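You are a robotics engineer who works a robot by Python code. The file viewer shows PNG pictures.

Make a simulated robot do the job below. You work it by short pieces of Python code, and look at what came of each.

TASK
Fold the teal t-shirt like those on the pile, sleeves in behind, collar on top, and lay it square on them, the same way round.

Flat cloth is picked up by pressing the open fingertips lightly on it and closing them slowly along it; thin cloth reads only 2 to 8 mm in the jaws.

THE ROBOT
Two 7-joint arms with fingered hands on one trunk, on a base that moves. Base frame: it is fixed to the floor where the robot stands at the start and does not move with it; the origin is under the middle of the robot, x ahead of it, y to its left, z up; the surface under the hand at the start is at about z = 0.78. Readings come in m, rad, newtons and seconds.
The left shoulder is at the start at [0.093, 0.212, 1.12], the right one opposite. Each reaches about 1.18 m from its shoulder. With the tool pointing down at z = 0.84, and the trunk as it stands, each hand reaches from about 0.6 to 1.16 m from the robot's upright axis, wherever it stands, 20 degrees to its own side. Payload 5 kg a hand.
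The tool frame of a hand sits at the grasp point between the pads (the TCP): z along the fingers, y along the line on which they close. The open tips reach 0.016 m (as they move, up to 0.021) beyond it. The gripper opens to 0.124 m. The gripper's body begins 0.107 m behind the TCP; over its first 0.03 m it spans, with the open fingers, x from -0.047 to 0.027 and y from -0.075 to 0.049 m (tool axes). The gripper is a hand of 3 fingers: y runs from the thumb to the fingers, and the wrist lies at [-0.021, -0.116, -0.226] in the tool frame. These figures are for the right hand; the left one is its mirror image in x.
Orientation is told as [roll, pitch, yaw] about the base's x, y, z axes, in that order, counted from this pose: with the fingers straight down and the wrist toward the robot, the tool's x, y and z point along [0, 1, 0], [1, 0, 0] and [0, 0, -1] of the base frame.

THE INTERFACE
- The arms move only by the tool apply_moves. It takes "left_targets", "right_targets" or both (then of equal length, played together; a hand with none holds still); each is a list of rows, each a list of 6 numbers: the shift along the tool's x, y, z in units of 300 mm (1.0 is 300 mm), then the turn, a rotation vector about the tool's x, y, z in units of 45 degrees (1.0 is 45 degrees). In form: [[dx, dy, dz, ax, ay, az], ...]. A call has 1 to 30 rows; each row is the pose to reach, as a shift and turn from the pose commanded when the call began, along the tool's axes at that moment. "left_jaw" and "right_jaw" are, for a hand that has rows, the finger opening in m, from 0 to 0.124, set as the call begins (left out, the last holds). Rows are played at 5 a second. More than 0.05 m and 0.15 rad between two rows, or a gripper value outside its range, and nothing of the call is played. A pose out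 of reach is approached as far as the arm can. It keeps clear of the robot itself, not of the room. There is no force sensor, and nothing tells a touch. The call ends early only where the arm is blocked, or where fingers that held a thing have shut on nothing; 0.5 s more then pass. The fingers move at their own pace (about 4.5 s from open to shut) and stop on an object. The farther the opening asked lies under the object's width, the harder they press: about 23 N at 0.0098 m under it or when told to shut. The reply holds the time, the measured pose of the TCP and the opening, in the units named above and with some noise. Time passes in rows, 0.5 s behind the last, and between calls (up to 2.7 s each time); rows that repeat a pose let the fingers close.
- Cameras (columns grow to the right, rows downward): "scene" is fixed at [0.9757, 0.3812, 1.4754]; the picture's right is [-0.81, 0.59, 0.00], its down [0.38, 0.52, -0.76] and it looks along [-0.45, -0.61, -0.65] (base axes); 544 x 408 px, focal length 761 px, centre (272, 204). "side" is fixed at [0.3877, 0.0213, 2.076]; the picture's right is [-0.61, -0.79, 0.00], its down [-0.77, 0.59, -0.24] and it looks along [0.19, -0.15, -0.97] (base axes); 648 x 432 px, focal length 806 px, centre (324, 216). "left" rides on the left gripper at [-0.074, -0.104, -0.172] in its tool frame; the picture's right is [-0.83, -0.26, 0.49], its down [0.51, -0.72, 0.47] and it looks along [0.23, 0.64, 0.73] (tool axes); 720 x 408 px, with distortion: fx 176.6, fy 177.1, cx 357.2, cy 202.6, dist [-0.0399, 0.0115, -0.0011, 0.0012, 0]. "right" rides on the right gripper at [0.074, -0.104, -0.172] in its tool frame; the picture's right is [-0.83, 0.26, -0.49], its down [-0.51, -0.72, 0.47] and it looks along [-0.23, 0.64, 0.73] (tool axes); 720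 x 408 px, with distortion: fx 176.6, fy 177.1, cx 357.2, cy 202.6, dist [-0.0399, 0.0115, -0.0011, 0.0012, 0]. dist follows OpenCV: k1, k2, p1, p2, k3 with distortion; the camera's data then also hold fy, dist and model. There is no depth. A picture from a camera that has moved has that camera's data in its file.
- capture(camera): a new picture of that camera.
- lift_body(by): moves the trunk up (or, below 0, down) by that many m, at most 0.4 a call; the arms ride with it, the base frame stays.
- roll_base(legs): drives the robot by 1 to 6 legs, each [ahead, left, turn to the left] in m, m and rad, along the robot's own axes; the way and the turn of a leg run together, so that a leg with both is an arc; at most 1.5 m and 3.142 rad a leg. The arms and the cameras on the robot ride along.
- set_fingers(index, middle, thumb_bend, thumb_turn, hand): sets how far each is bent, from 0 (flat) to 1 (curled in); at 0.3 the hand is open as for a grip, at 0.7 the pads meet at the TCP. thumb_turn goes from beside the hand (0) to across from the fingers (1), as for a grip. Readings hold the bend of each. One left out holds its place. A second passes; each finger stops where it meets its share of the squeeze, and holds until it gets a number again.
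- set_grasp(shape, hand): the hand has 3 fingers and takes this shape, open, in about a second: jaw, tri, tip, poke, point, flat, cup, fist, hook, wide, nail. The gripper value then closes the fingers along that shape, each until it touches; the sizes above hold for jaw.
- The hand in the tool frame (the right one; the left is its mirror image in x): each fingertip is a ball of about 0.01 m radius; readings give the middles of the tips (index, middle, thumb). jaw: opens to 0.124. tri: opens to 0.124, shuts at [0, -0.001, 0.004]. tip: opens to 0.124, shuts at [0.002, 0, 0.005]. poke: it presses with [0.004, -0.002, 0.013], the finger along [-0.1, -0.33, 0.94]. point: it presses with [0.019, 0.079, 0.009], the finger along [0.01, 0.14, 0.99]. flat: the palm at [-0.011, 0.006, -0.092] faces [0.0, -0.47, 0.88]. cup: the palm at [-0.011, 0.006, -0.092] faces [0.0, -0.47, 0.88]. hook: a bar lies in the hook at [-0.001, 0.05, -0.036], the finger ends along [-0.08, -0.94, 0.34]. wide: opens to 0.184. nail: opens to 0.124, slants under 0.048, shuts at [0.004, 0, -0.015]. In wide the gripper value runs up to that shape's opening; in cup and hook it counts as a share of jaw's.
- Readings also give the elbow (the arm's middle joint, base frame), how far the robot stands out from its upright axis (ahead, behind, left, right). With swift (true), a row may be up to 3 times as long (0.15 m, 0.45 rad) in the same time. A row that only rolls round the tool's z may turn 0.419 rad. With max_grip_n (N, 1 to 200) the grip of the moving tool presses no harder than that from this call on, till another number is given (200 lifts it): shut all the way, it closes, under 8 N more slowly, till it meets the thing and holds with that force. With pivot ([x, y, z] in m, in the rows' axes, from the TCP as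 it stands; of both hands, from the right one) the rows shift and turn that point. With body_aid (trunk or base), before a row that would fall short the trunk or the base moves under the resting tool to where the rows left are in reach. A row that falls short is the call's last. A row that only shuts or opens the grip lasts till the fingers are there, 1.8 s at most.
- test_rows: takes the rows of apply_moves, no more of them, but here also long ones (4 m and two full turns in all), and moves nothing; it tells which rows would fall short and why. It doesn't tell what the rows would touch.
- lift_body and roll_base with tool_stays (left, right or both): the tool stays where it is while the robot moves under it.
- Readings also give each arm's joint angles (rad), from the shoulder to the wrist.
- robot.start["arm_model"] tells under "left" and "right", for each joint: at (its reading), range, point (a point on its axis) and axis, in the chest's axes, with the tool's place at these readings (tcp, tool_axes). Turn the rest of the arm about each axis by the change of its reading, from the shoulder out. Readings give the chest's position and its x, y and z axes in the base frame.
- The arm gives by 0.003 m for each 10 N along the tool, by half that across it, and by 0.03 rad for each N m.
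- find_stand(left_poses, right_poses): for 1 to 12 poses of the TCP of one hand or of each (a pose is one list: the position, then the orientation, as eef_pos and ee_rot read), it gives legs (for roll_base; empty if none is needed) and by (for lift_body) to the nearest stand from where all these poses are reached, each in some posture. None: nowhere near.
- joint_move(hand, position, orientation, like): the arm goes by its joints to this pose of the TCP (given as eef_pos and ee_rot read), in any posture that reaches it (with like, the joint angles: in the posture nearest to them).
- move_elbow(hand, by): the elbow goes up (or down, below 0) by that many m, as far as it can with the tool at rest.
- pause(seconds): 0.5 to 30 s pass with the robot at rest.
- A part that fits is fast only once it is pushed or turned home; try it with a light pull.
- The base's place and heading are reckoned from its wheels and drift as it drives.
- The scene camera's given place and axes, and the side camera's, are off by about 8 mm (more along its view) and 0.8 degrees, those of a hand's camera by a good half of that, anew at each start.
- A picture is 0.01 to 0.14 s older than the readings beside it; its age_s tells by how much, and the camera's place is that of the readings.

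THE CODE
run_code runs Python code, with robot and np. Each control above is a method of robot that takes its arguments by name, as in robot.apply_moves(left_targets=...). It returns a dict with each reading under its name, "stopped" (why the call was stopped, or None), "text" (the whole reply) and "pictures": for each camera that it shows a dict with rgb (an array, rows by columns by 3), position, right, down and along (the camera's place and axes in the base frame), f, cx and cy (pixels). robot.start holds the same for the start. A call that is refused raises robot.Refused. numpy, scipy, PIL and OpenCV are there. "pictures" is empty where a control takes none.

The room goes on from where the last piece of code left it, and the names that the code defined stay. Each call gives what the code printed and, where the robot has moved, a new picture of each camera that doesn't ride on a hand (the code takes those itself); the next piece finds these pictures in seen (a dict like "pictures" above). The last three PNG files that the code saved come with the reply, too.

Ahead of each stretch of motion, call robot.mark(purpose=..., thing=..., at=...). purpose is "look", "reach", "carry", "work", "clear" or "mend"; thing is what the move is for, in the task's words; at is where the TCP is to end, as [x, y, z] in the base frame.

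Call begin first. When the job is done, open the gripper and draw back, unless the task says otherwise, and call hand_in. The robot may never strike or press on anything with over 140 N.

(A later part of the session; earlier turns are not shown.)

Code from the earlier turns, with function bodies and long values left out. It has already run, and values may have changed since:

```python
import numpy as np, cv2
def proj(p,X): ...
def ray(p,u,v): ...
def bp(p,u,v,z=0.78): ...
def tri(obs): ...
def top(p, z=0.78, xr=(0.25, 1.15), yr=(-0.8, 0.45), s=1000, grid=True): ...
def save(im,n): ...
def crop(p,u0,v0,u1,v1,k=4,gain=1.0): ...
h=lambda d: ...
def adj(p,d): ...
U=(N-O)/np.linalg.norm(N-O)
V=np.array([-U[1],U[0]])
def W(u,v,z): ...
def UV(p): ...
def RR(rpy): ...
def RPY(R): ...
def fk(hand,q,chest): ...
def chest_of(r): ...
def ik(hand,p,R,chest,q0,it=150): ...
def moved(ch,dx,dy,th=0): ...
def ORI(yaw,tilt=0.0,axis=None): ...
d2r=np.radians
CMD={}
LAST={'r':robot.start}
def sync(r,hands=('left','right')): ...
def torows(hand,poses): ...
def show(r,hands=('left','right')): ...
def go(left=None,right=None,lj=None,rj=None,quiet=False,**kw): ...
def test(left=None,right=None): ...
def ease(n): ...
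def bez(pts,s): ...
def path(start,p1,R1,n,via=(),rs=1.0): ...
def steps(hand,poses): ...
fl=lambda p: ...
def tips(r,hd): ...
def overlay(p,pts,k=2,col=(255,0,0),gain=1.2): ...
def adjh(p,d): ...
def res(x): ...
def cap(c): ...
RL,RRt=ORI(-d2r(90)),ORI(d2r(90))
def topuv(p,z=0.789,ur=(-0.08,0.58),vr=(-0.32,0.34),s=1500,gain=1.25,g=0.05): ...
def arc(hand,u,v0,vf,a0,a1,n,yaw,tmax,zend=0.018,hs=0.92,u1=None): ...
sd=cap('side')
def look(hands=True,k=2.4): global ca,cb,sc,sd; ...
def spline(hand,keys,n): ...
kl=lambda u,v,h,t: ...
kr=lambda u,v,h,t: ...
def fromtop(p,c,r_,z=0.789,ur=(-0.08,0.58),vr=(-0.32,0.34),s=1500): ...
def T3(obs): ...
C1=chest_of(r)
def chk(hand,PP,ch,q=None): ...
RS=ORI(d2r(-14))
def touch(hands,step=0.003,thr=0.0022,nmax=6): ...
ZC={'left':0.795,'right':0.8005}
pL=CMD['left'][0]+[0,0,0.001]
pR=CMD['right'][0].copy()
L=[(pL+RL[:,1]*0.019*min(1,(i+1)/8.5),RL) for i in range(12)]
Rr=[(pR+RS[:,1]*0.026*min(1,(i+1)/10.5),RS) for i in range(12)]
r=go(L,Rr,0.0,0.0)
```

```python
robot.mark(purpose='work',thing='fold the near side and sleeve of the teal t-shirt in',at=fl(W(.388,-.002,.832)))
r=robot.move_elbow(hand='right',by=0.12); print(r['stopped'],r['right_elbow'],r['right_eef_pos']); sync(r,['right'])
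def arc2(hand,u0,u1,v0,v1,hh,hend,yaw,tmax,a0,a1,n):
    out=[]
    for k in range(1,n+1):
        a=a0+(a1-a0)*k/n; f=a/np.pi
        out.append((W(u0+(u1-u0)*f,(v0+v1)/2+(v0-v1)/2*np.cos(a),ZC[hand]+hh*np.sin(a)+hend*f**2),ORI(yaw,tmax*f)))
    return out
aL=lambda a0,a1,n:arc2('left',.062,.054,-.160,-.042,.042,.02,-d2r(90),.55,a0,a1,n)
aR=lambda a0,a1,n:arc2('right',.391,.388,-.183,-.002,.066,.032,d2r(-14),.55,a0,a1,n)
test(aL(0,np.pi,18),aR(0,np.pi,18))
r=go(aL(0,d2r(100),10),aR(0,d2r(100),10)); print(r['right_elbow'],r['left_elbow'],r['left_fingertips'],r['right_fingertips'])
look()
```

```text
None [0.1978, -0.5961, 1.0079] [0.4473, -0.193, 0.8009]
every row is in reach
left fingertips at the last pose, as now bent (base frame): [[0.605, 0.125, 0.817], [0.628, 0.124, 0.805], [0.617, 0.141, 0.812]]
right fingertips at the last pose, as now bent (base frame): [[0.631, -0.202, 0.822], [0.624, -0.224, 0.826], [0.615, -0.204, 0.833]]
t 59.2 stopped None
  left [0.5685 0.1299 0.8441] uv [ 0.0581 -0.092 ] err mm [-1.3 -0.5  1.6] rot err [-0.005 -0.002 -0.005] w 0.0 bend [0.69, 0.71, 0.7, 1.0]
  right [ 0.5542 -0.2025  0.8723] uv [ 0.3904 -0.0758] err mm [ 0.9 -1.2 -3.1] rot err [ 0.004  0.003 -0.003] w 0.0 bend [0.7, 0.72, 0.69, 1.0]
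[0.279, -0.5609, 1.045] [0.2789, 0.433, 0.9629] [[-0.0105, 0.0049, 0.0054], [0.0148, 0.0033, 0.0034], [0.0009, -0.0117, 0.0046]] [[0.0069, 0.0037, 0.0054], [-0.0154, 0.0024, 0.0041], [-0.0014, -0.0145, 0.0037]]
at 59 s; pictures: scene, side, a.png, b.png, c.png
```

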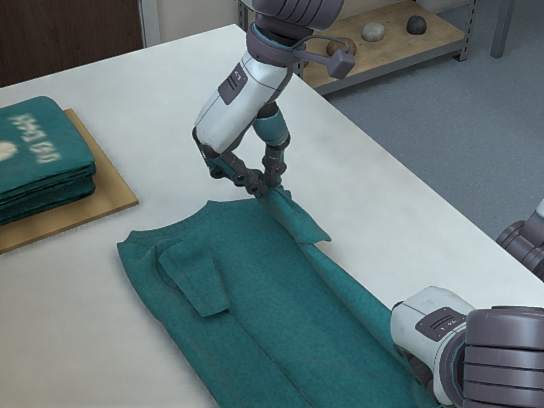

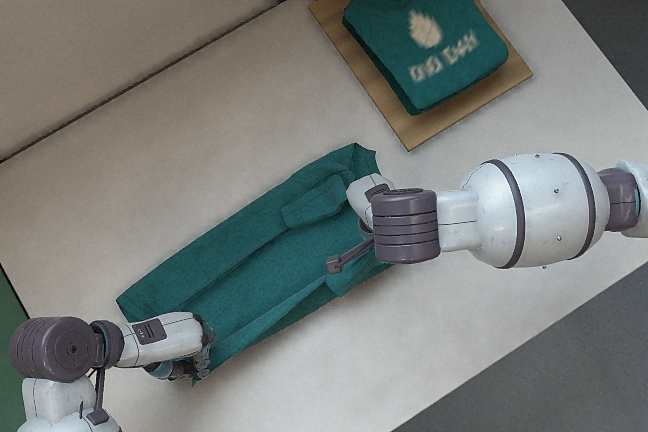

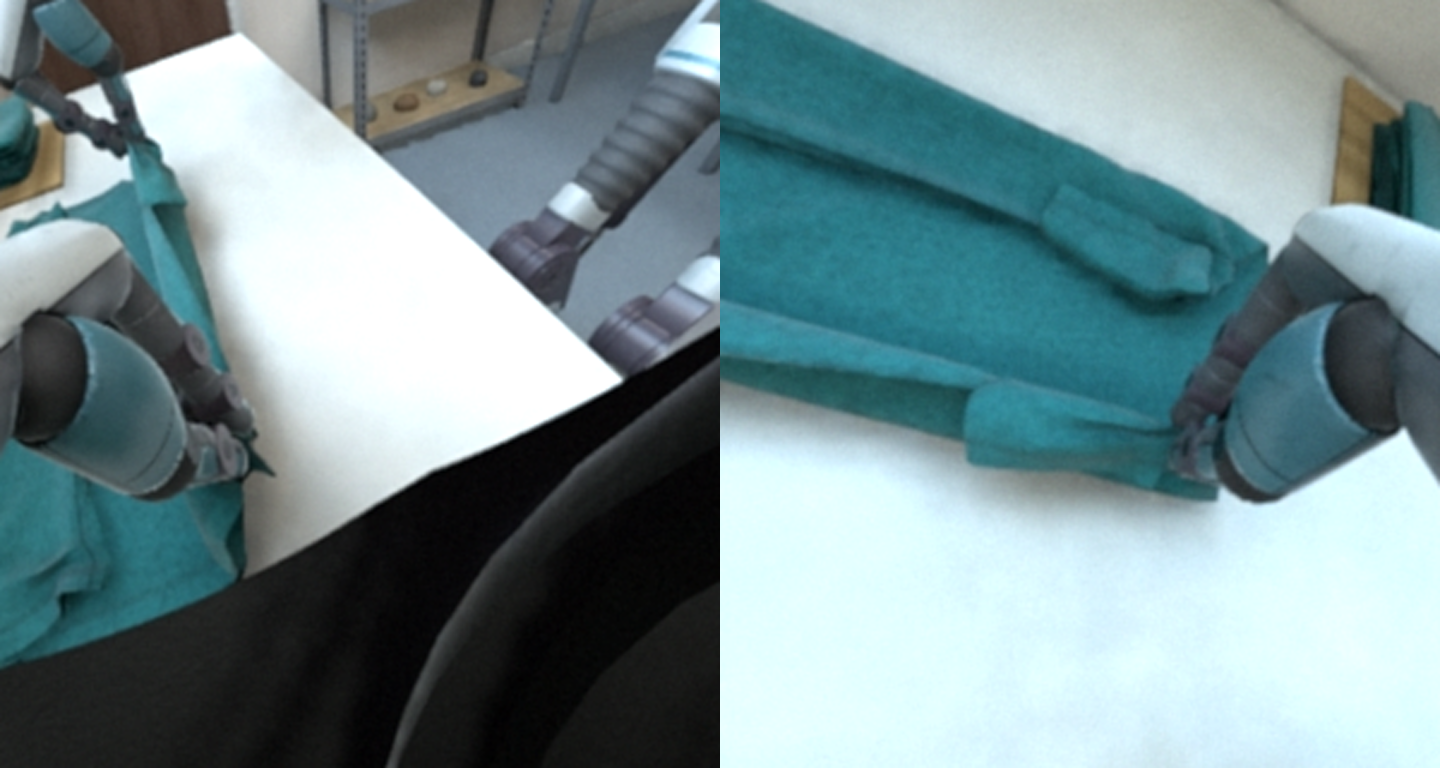

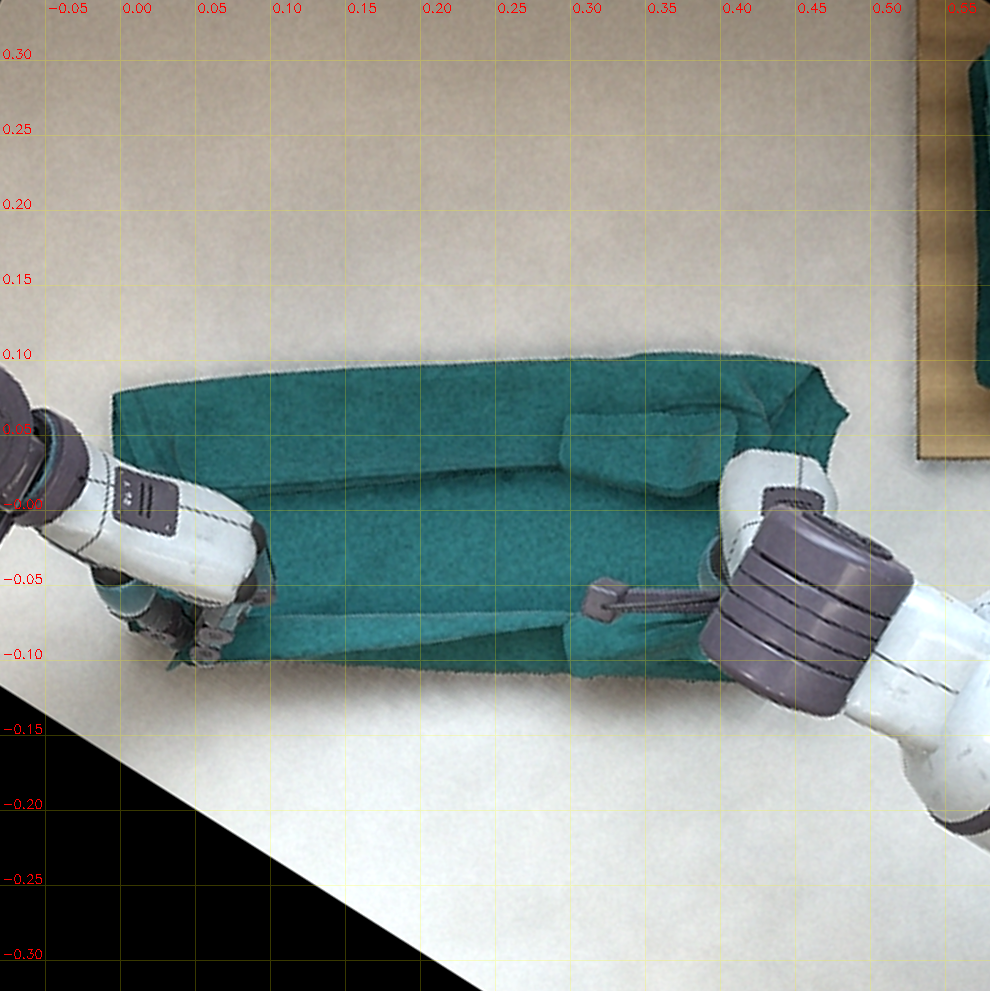

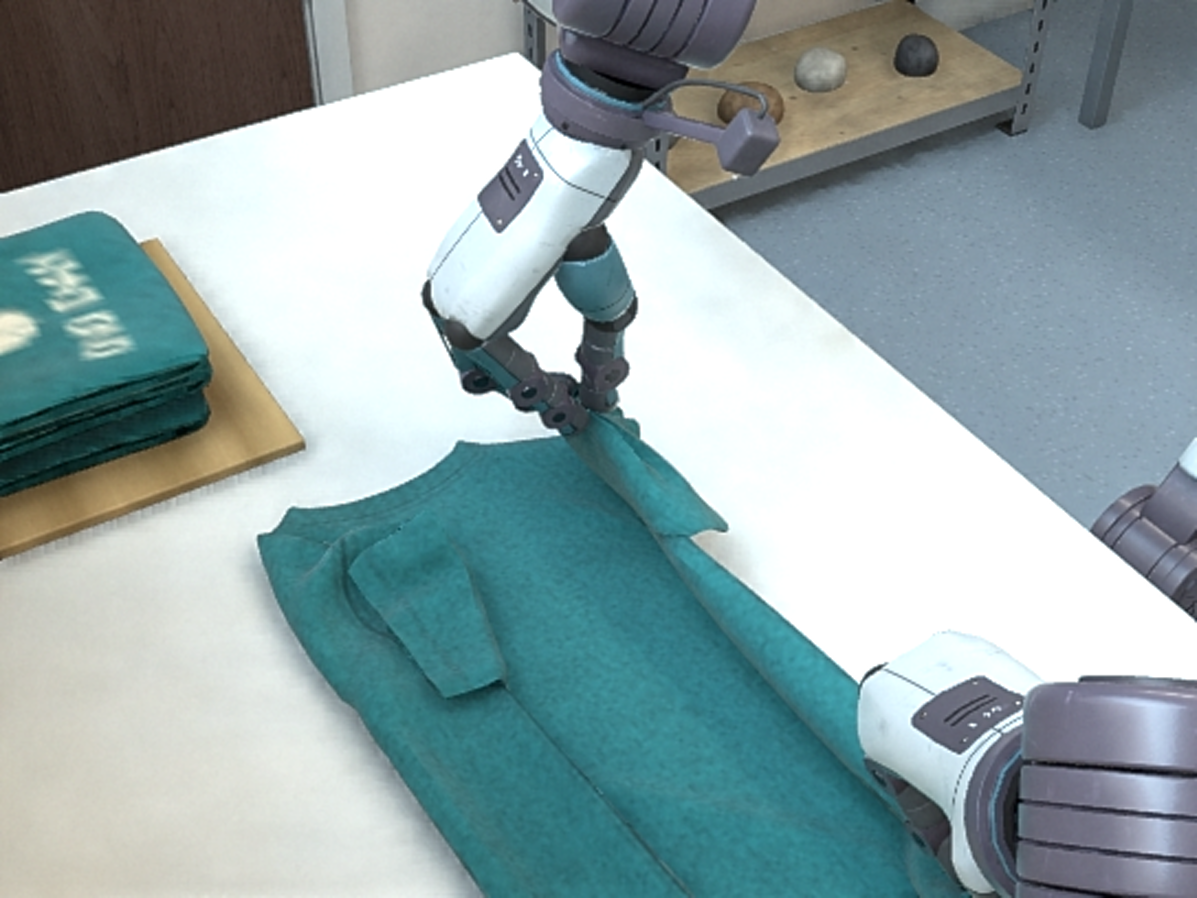

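```python
L=aL(d2r(100),np.pi,9); Rr=aR(d2r(100),np.pi,9)
L=[(p+np.r_[V*0.004*(i+1)/9,0],ORI(-d2r(90),.55*(100+80*(i+1)/9)/180+0.1*(i+1)/9)) for i,(p,R) in enumerate(L)]
test(L,Rr)
r=go(L,Rr); print(r['right_elbow'],r['left_elbow'],r['left_fingertips'],r['right_fingertips'])
look()
```

```text
every row is in reach
left fingertips at the last pose, as now bent (base frame): [[0.609, 0.126, 0.818], [0.631, 0.124, 0.804], [0.62, 0.141, 0.812]]
right fingertips at the last pose, as now bent (base frame): [[0.631, -0.202, 0.822], [0.623, -0.224, 0.827], [0.615, -0.204, 0.833]]
t 64.4 stopped None
  left [0.621  0.1291 0.8169] uv [ 0.0541 -0.0397] err mm [-1.7  0.   1.9] rot err [-0.003 -0.001 -0.005] w 0.0 bend [0.69, 0.71, 0.7, 1.0]
  right [ 0.6287 -0.2076  0.8295] uv [ 0.3887 -0.0012] err mm [ 0.8 -0.8 -3. ] rot err [ 0.003  0.003 -0.002] w 0.0 bend [0.7, 0.72, 0.69, 1.0]
[0.326, -0.5041, 1.038] [0.3619, 0.3601, 1.013] [[-0.0115, 0.0042, 0.0054], [0.0148, 0.0033, 0.0034], [0.0009, -0.0117, 0.0046]] [[0.0069, 0.0037, 0.0054], [-0.0159, 0.0018, 0.0025], [-0.0014, -0.0145, 0.0037]]
at 65 s; pictures: scene, side, a.png, b.png, c.png
```

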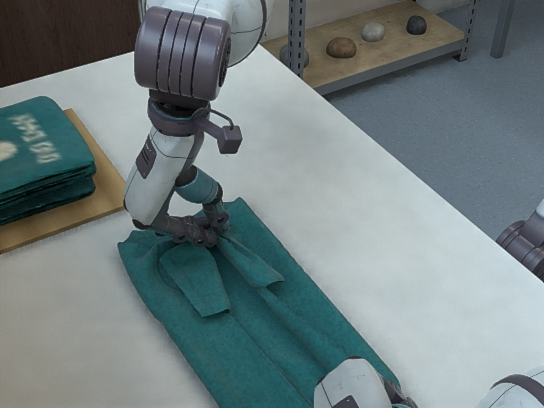

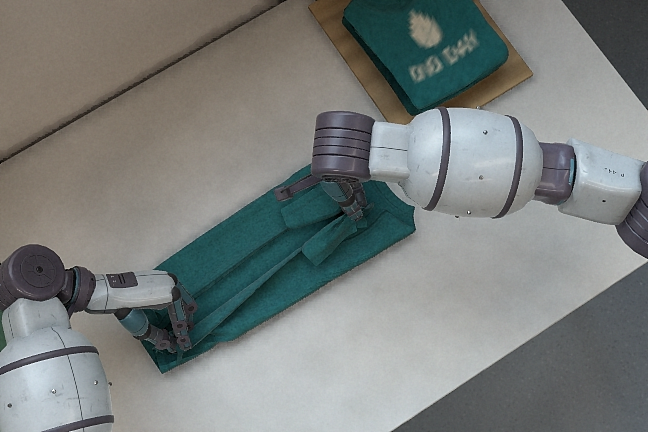

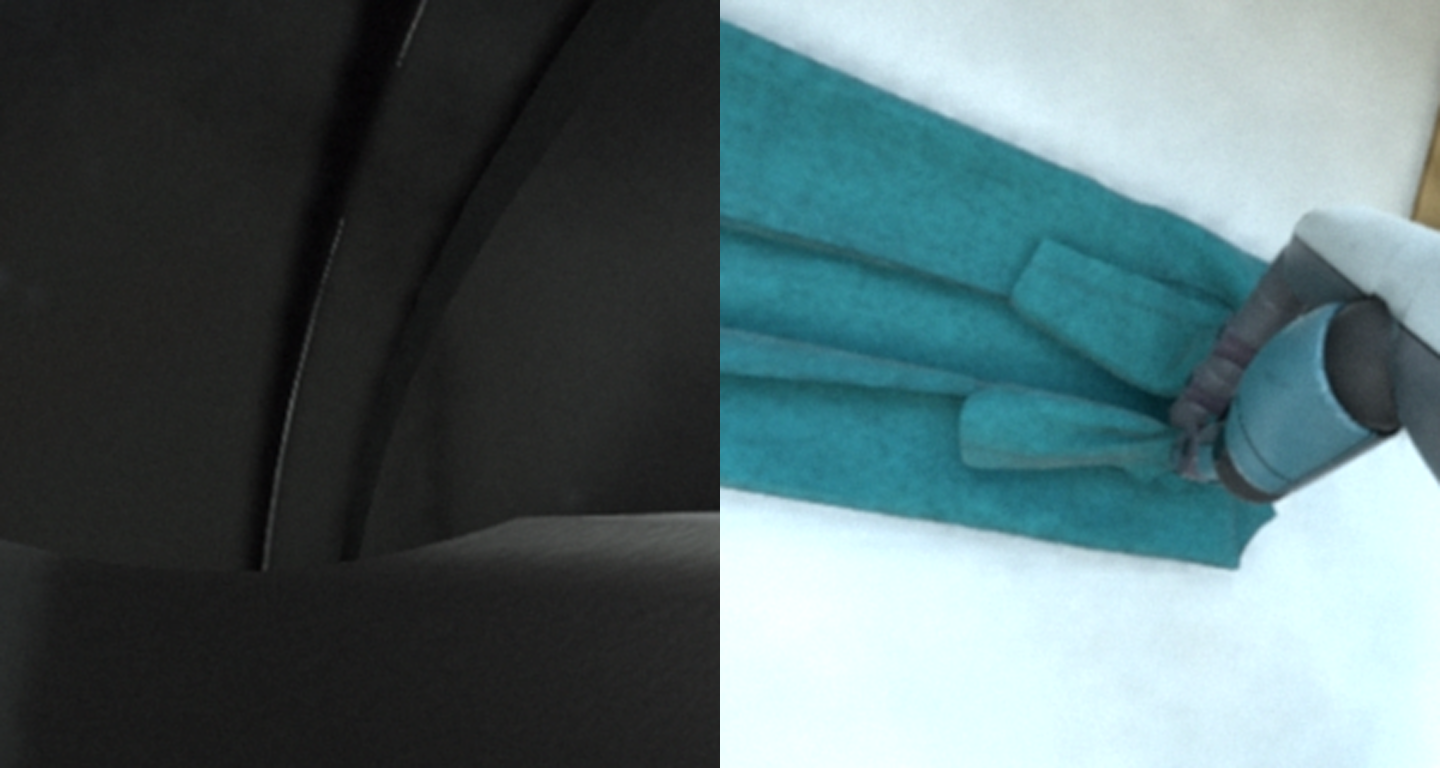

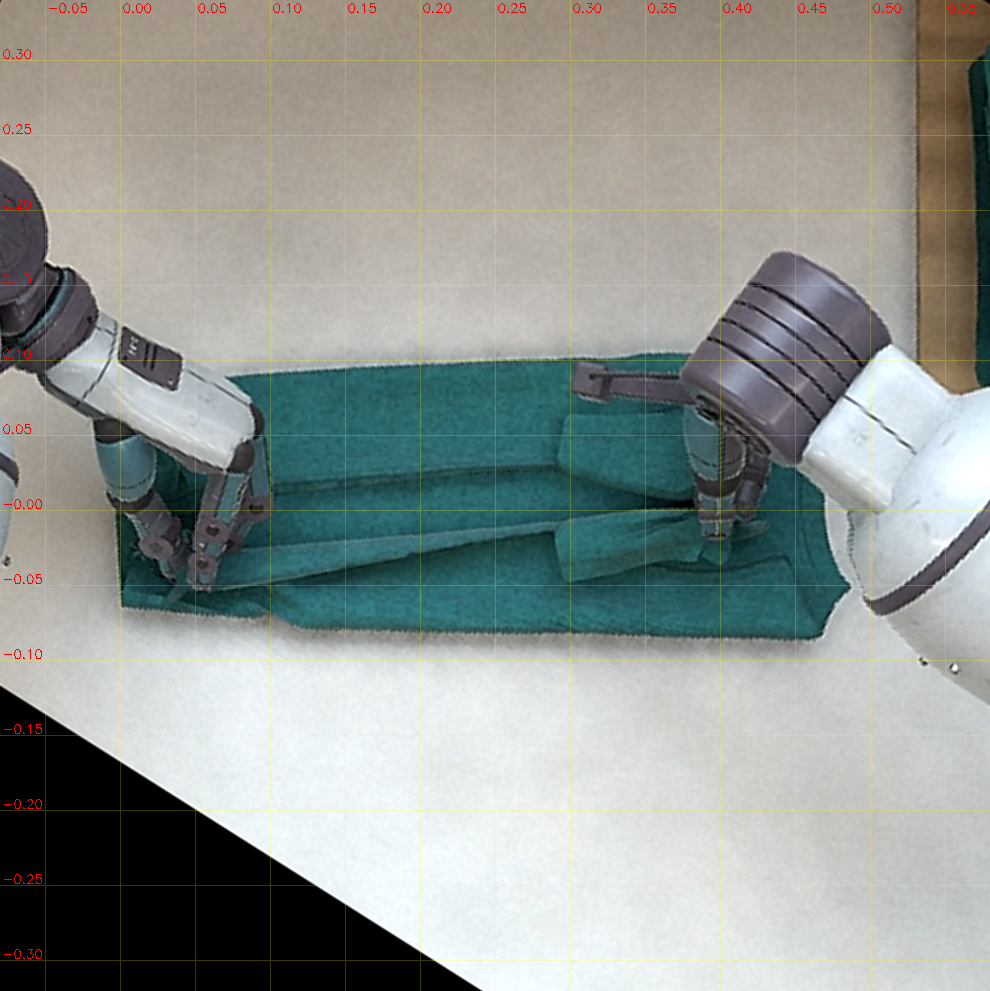

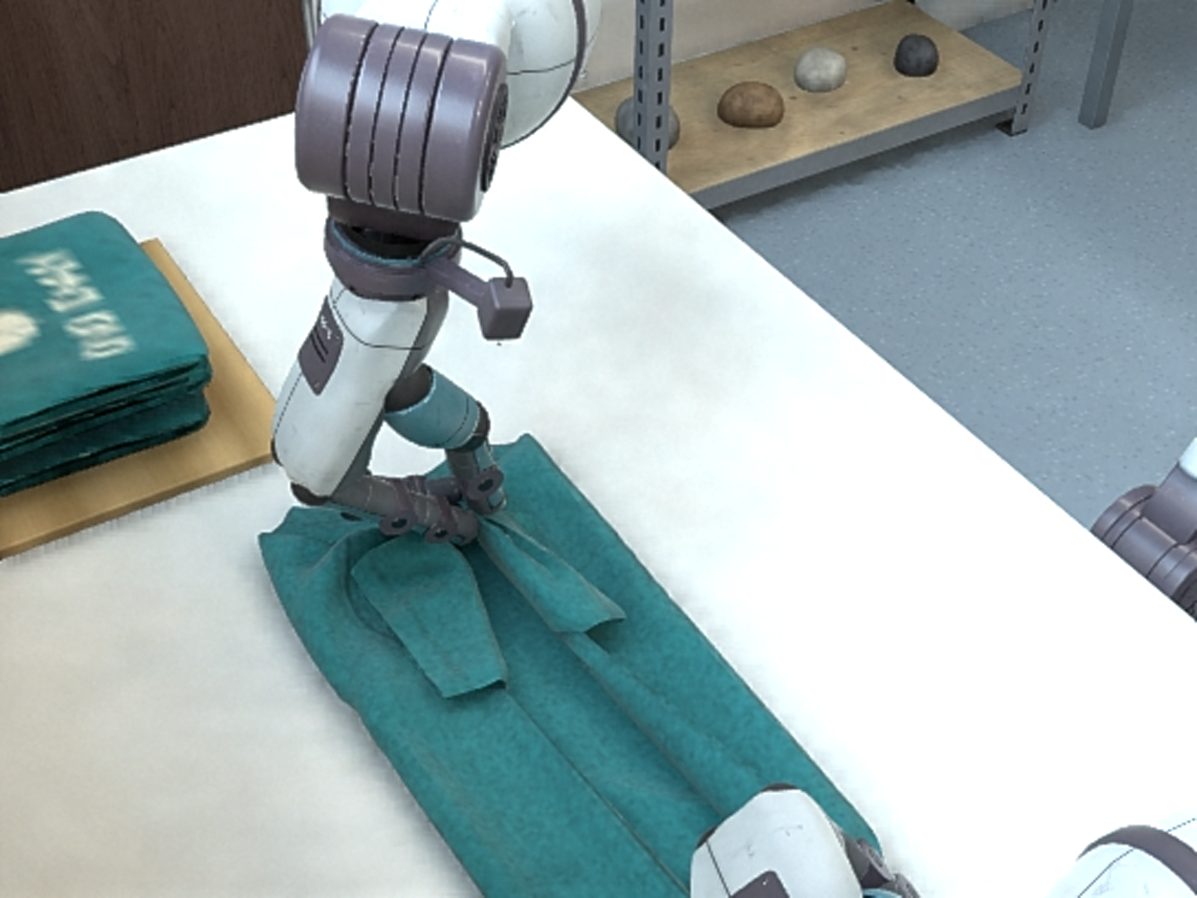

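```python
robot.mark(purpose='clear',thing='near flap of the teal t-shirt',at=fl(W(.40,-.01,.92)))
pL,RLc=CMD['left']; pR,RRc=CMD['right']
L=[(pL+np.r_[-U*du+V*dv,dz],ORI(-d2r(90),t)) for du,dv,dz,t in [(.002,0,0,.65),(.005,0,0,.65),(.008,0.001,0.001,.65),(.011,.003,.003,.64),(.012,.008,.010,.6),(.012,.014,.024,.52),(.012,.02,.045,.42),(.012,.024,.07,.32),(.012,.026,.09,.22),(.012,.026,.10,.16)]]
Rr=[(pR-RRc[:,1]*d+np.r_[V*dv,dz],ORI(d2r(-14),t)) for d,dv,dz,t in [(.003,0,0,.55),(.006,0,0.001,.55),(.009,0,0.003,.55),(.012,0.002,.005,.53),(.014,.005,.012,.48),(.014,.008,.025,.4),(.014,.01,.045,.3),(.014,.01,.068,.2),(.014,.01,.085,.1),(.014,.01,.095,.04)]]
r=go(L,Rr,0.055,0.055); print(r['right_elbow'],r['left_elbow'])
look()
```

```text
t 67.0 stopped None
  left [0.6485 0.1383 0.9166] uv [ 0.0424 -0.0131] err mm [-1.2 -0.3  1.6] rot err [ 0.002  0.002 -0.007] w 0.055 bend [0.52, 0.52, 0.52, 1.0]
  right [ 0.627  -0.2051  0.9314] uv [ 0.3864 -0.0031] err mm [ 0.3 -1.8 -3.2] rot err [ 0.008 -0.001 -0.003] w 0.0528 bend [0.52, 0.52, 0.53, 1.0]
[0.295, -0.559, 1.0671] [0.3301, 0.4399, 1.0371]
at 67 s; pictures: scene, side, a.png, b.png, c.png
```

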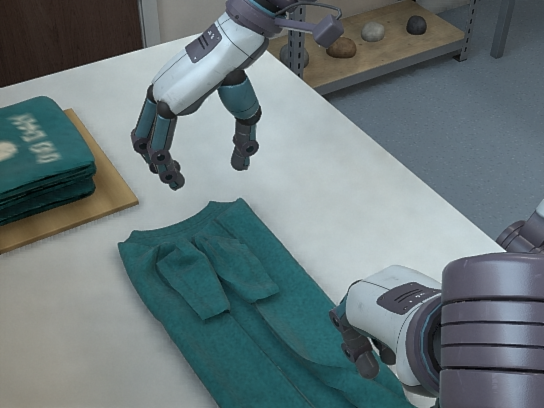

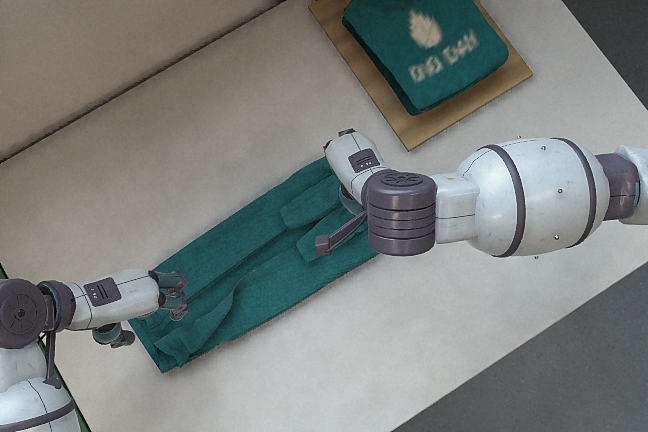

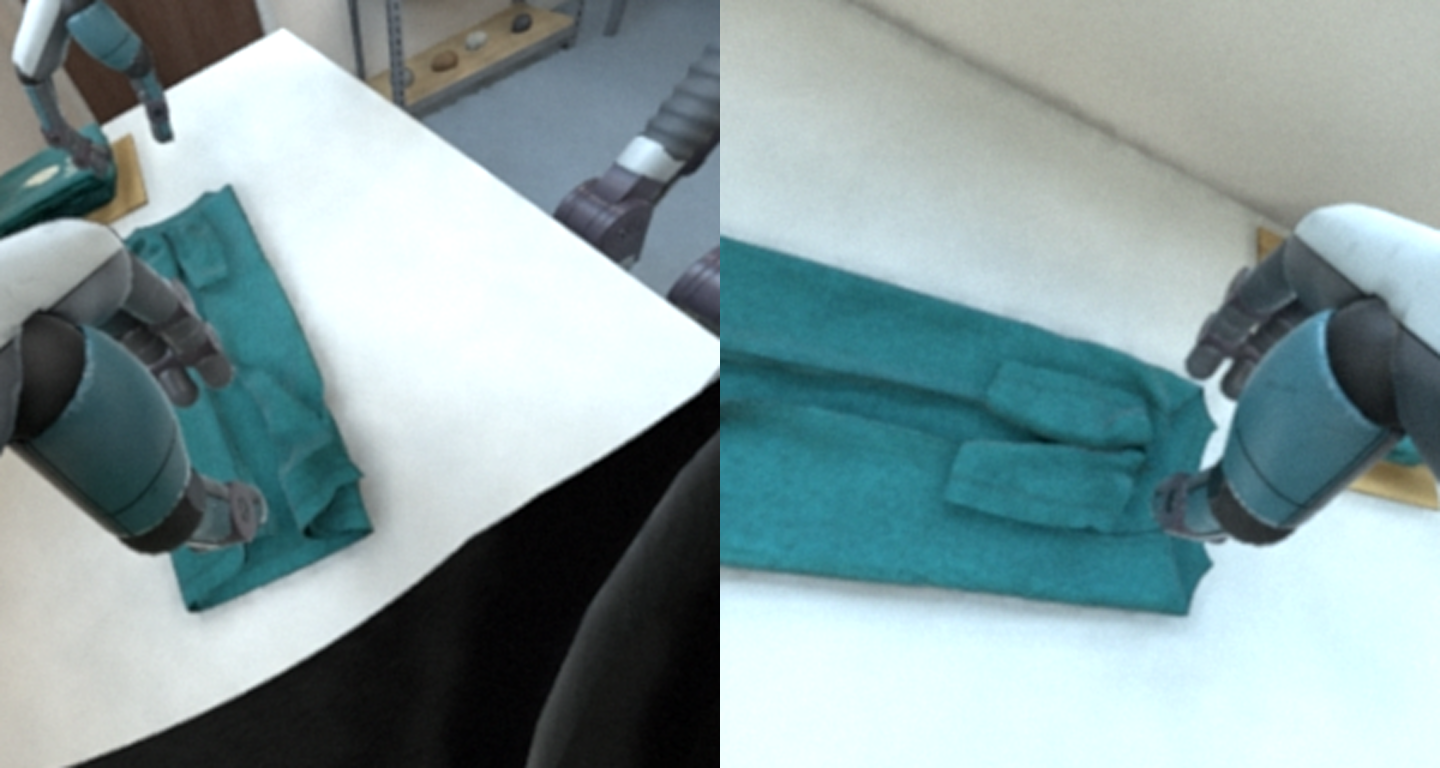

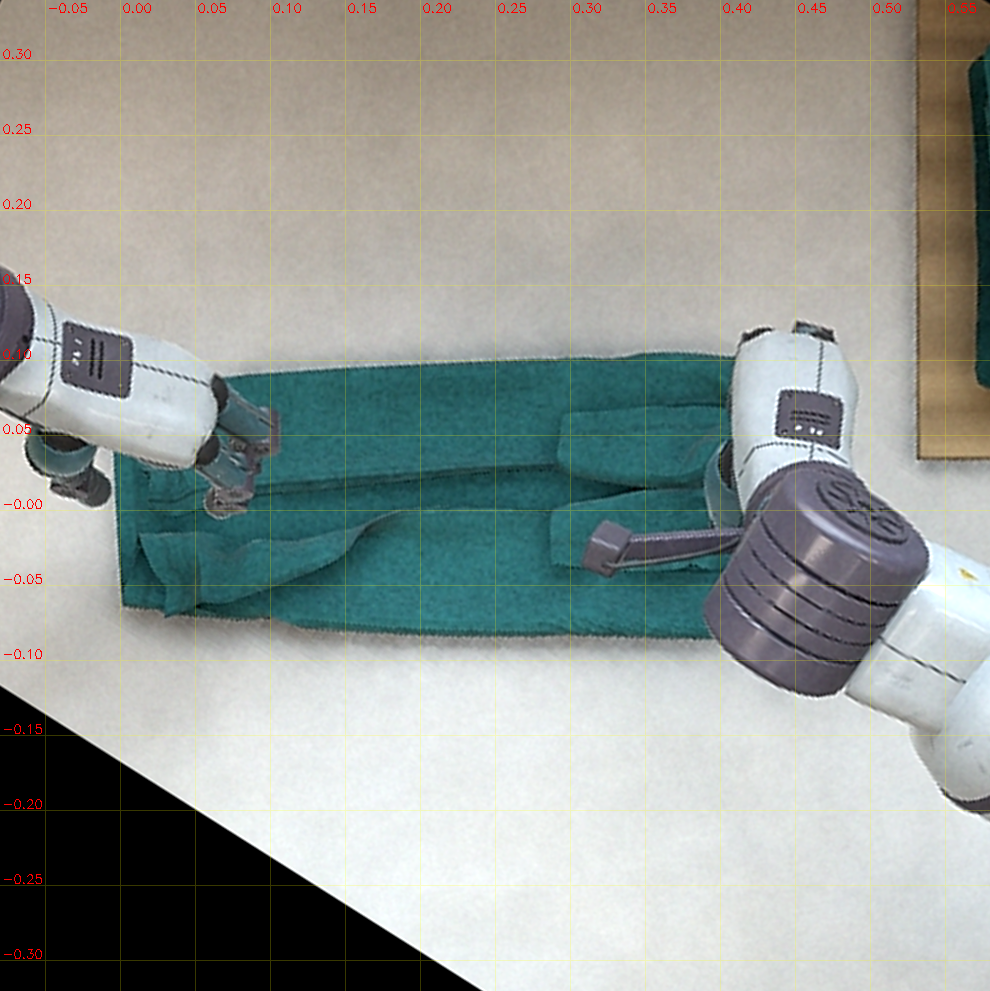

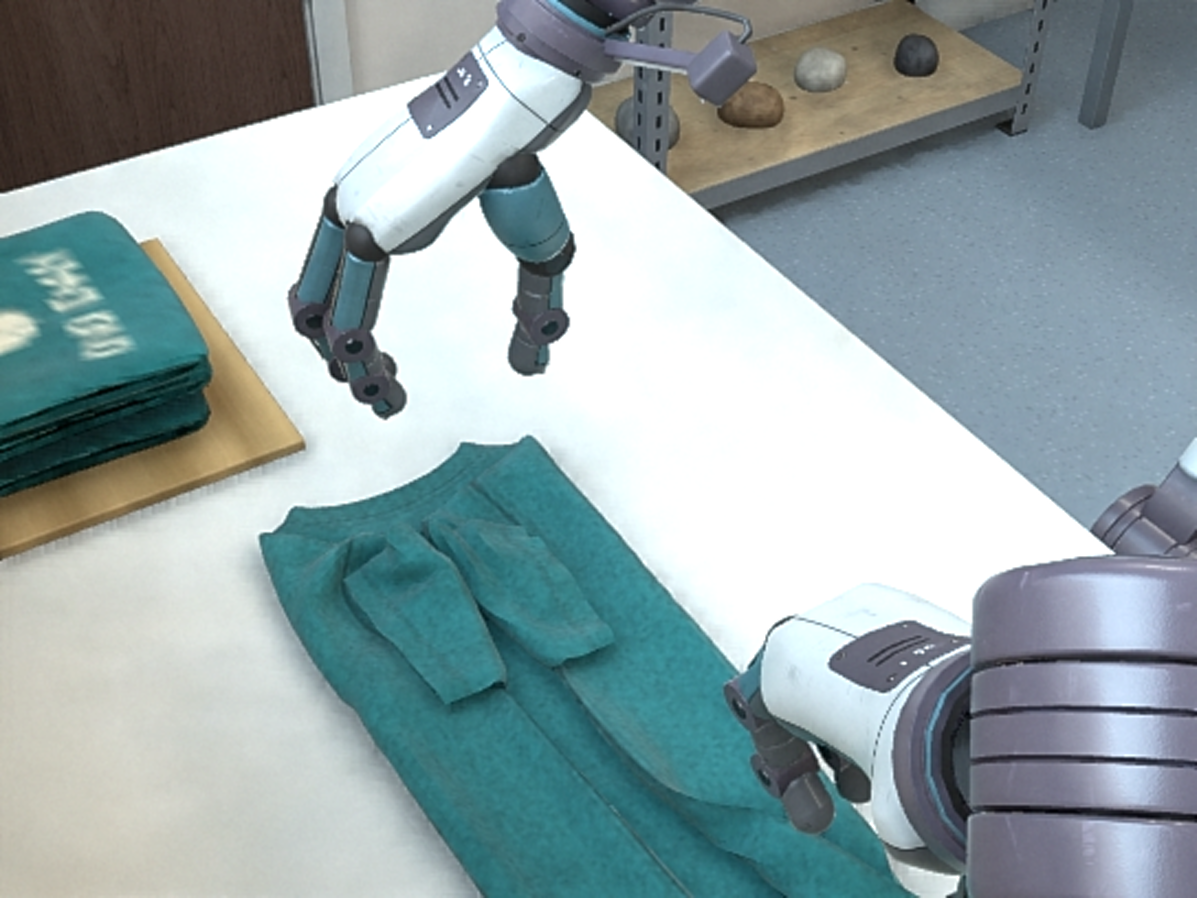

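```python
save(crop(ca,330,190,440,330,8,1.8),'a.png'); save(crop(sd,130,270,270,390,8,1.9),'b.png'); save(crop(cb,0,120,260,330,4,1.5),'c.png')
print('corner',T3([(ca,260+360/2.4,60+474/2.4),fromtop(sd,166,615)]))
print('2nd fold end',T3([(ca,260+303/2.4,60+533/2.4),fromtop(sd,139,535)]))
print('main fold end',T3([(ca,260+372/2.4,60+530/2.4),fromtop(sd,122,605)]))
```

```text
corner (array([ 0.0333, -0.072 ,  0.8086]), [0.001, 0.001])
2nd fold end (array([ 0.0143, -0.0194,  0.8019]), [0.0003, 0.0003])
main fold end (array([ 0.002 , -0.0632,  0.7919]), [0.0007, 0.0007])
at 67 s; pictures: a.png, b.png, c.png
```

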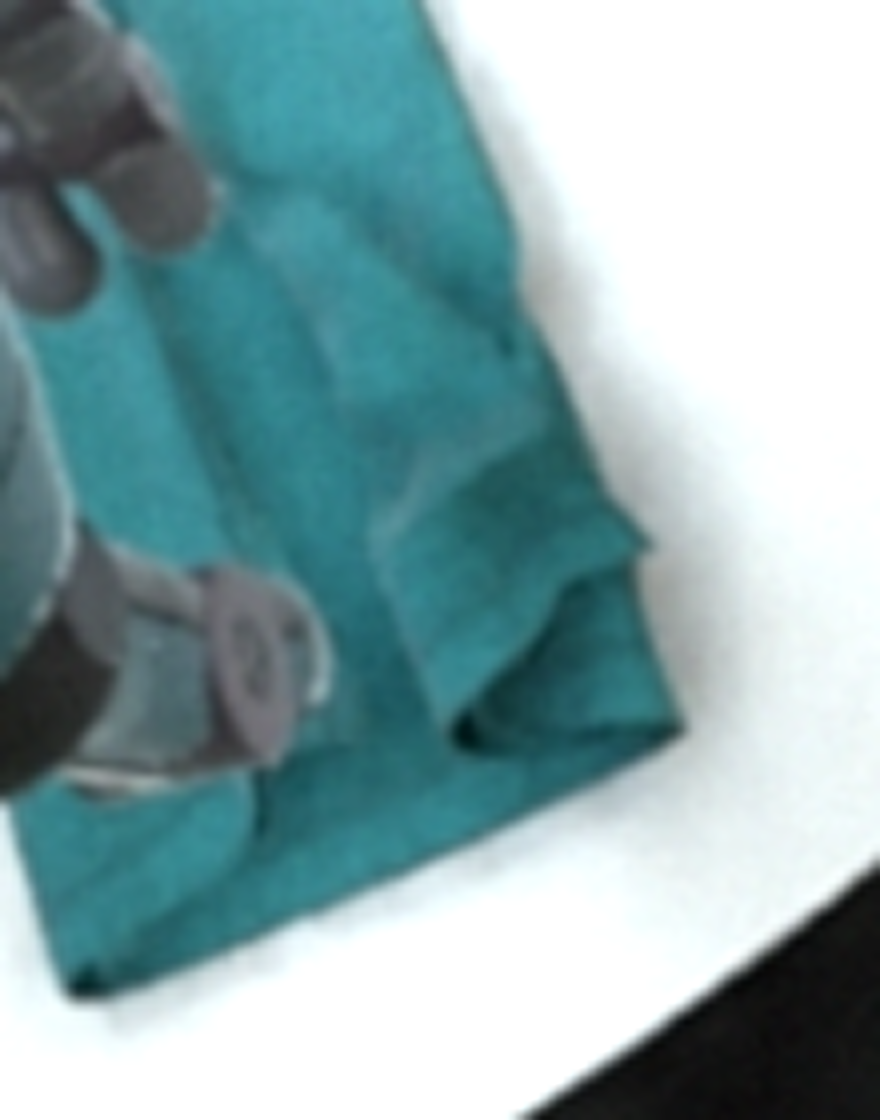

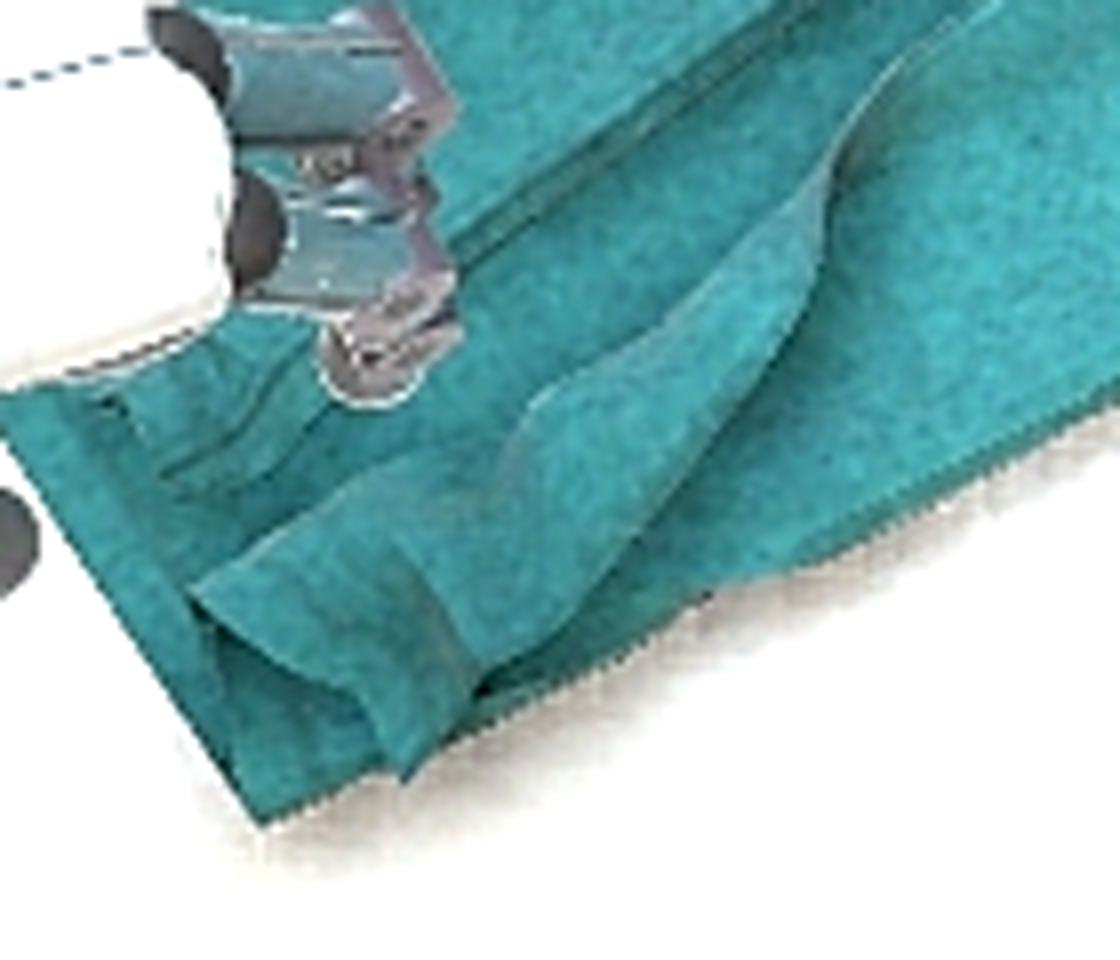

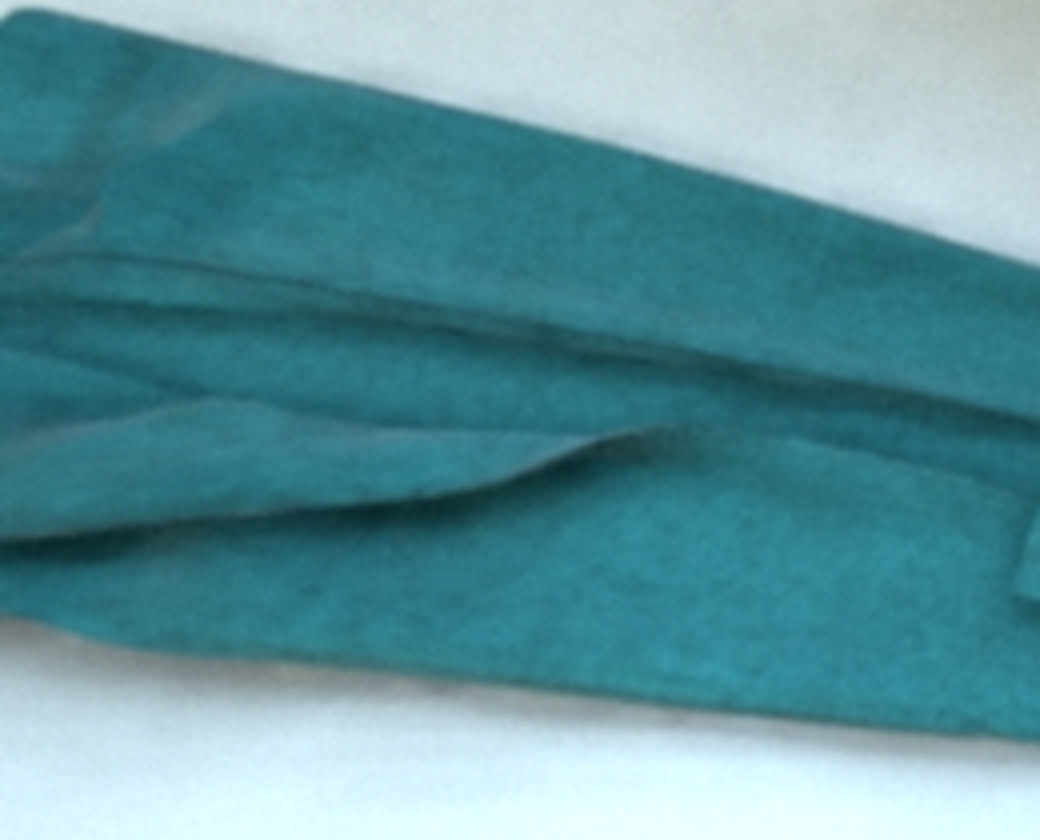

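```python
robot.mark(purpose='mend',thing='near hem corner of the teal t-shirt, doubled back',at=fl(W(.04,-.064,.807)))
Rm=ORI(-d2r(90),-0.25)
L=path(CMD['left'],W(.042,-.064,.8065),Rm,8,via=[W(.042,-.064,.88)])
r=go(L,None,0.055); c1=cap('left')
L=[(W(.042-.004*min(1,(i+1)/9),-.064,.8065),Rm) for i in range(11)]
r=go(L,None,0.0); print(r['left_fingertips'])
look(); save(np.hstack([crop(c1,300,150,460,330,4.5,1.7),crop(ca,300,150,460,330,4.5,1.7)]),'a.png')
```

```text
t 69.1 stopped None
  left [0.5965 0.1429 0.809 ] uv [ 0.0426 -0.0653] err mm [-1.4 -0.5  2.5] rot err [-0.003 -0.001 -0.003] w 0.055 bend [0.52, 0.52, 0.52, 1.0]
t 73.8 stopped None
  left [0.5972 0.1471 0.8083] uv [ 0.0384 -0.065 ] err mm [-1.  -0.3  1.8] rot err [-0.001 -0.001 -0.003] w 0.0 bend [0.7, 0.72, 0.7, 1.0]
[[-0.0109, 0.0029, 0.0055], [0.0163, 0.0006, 0.0043], [0.0009, -0.0046, 0.0027]]
at 74 s; pictures: scene, side, b.png, c.png, a.png
```

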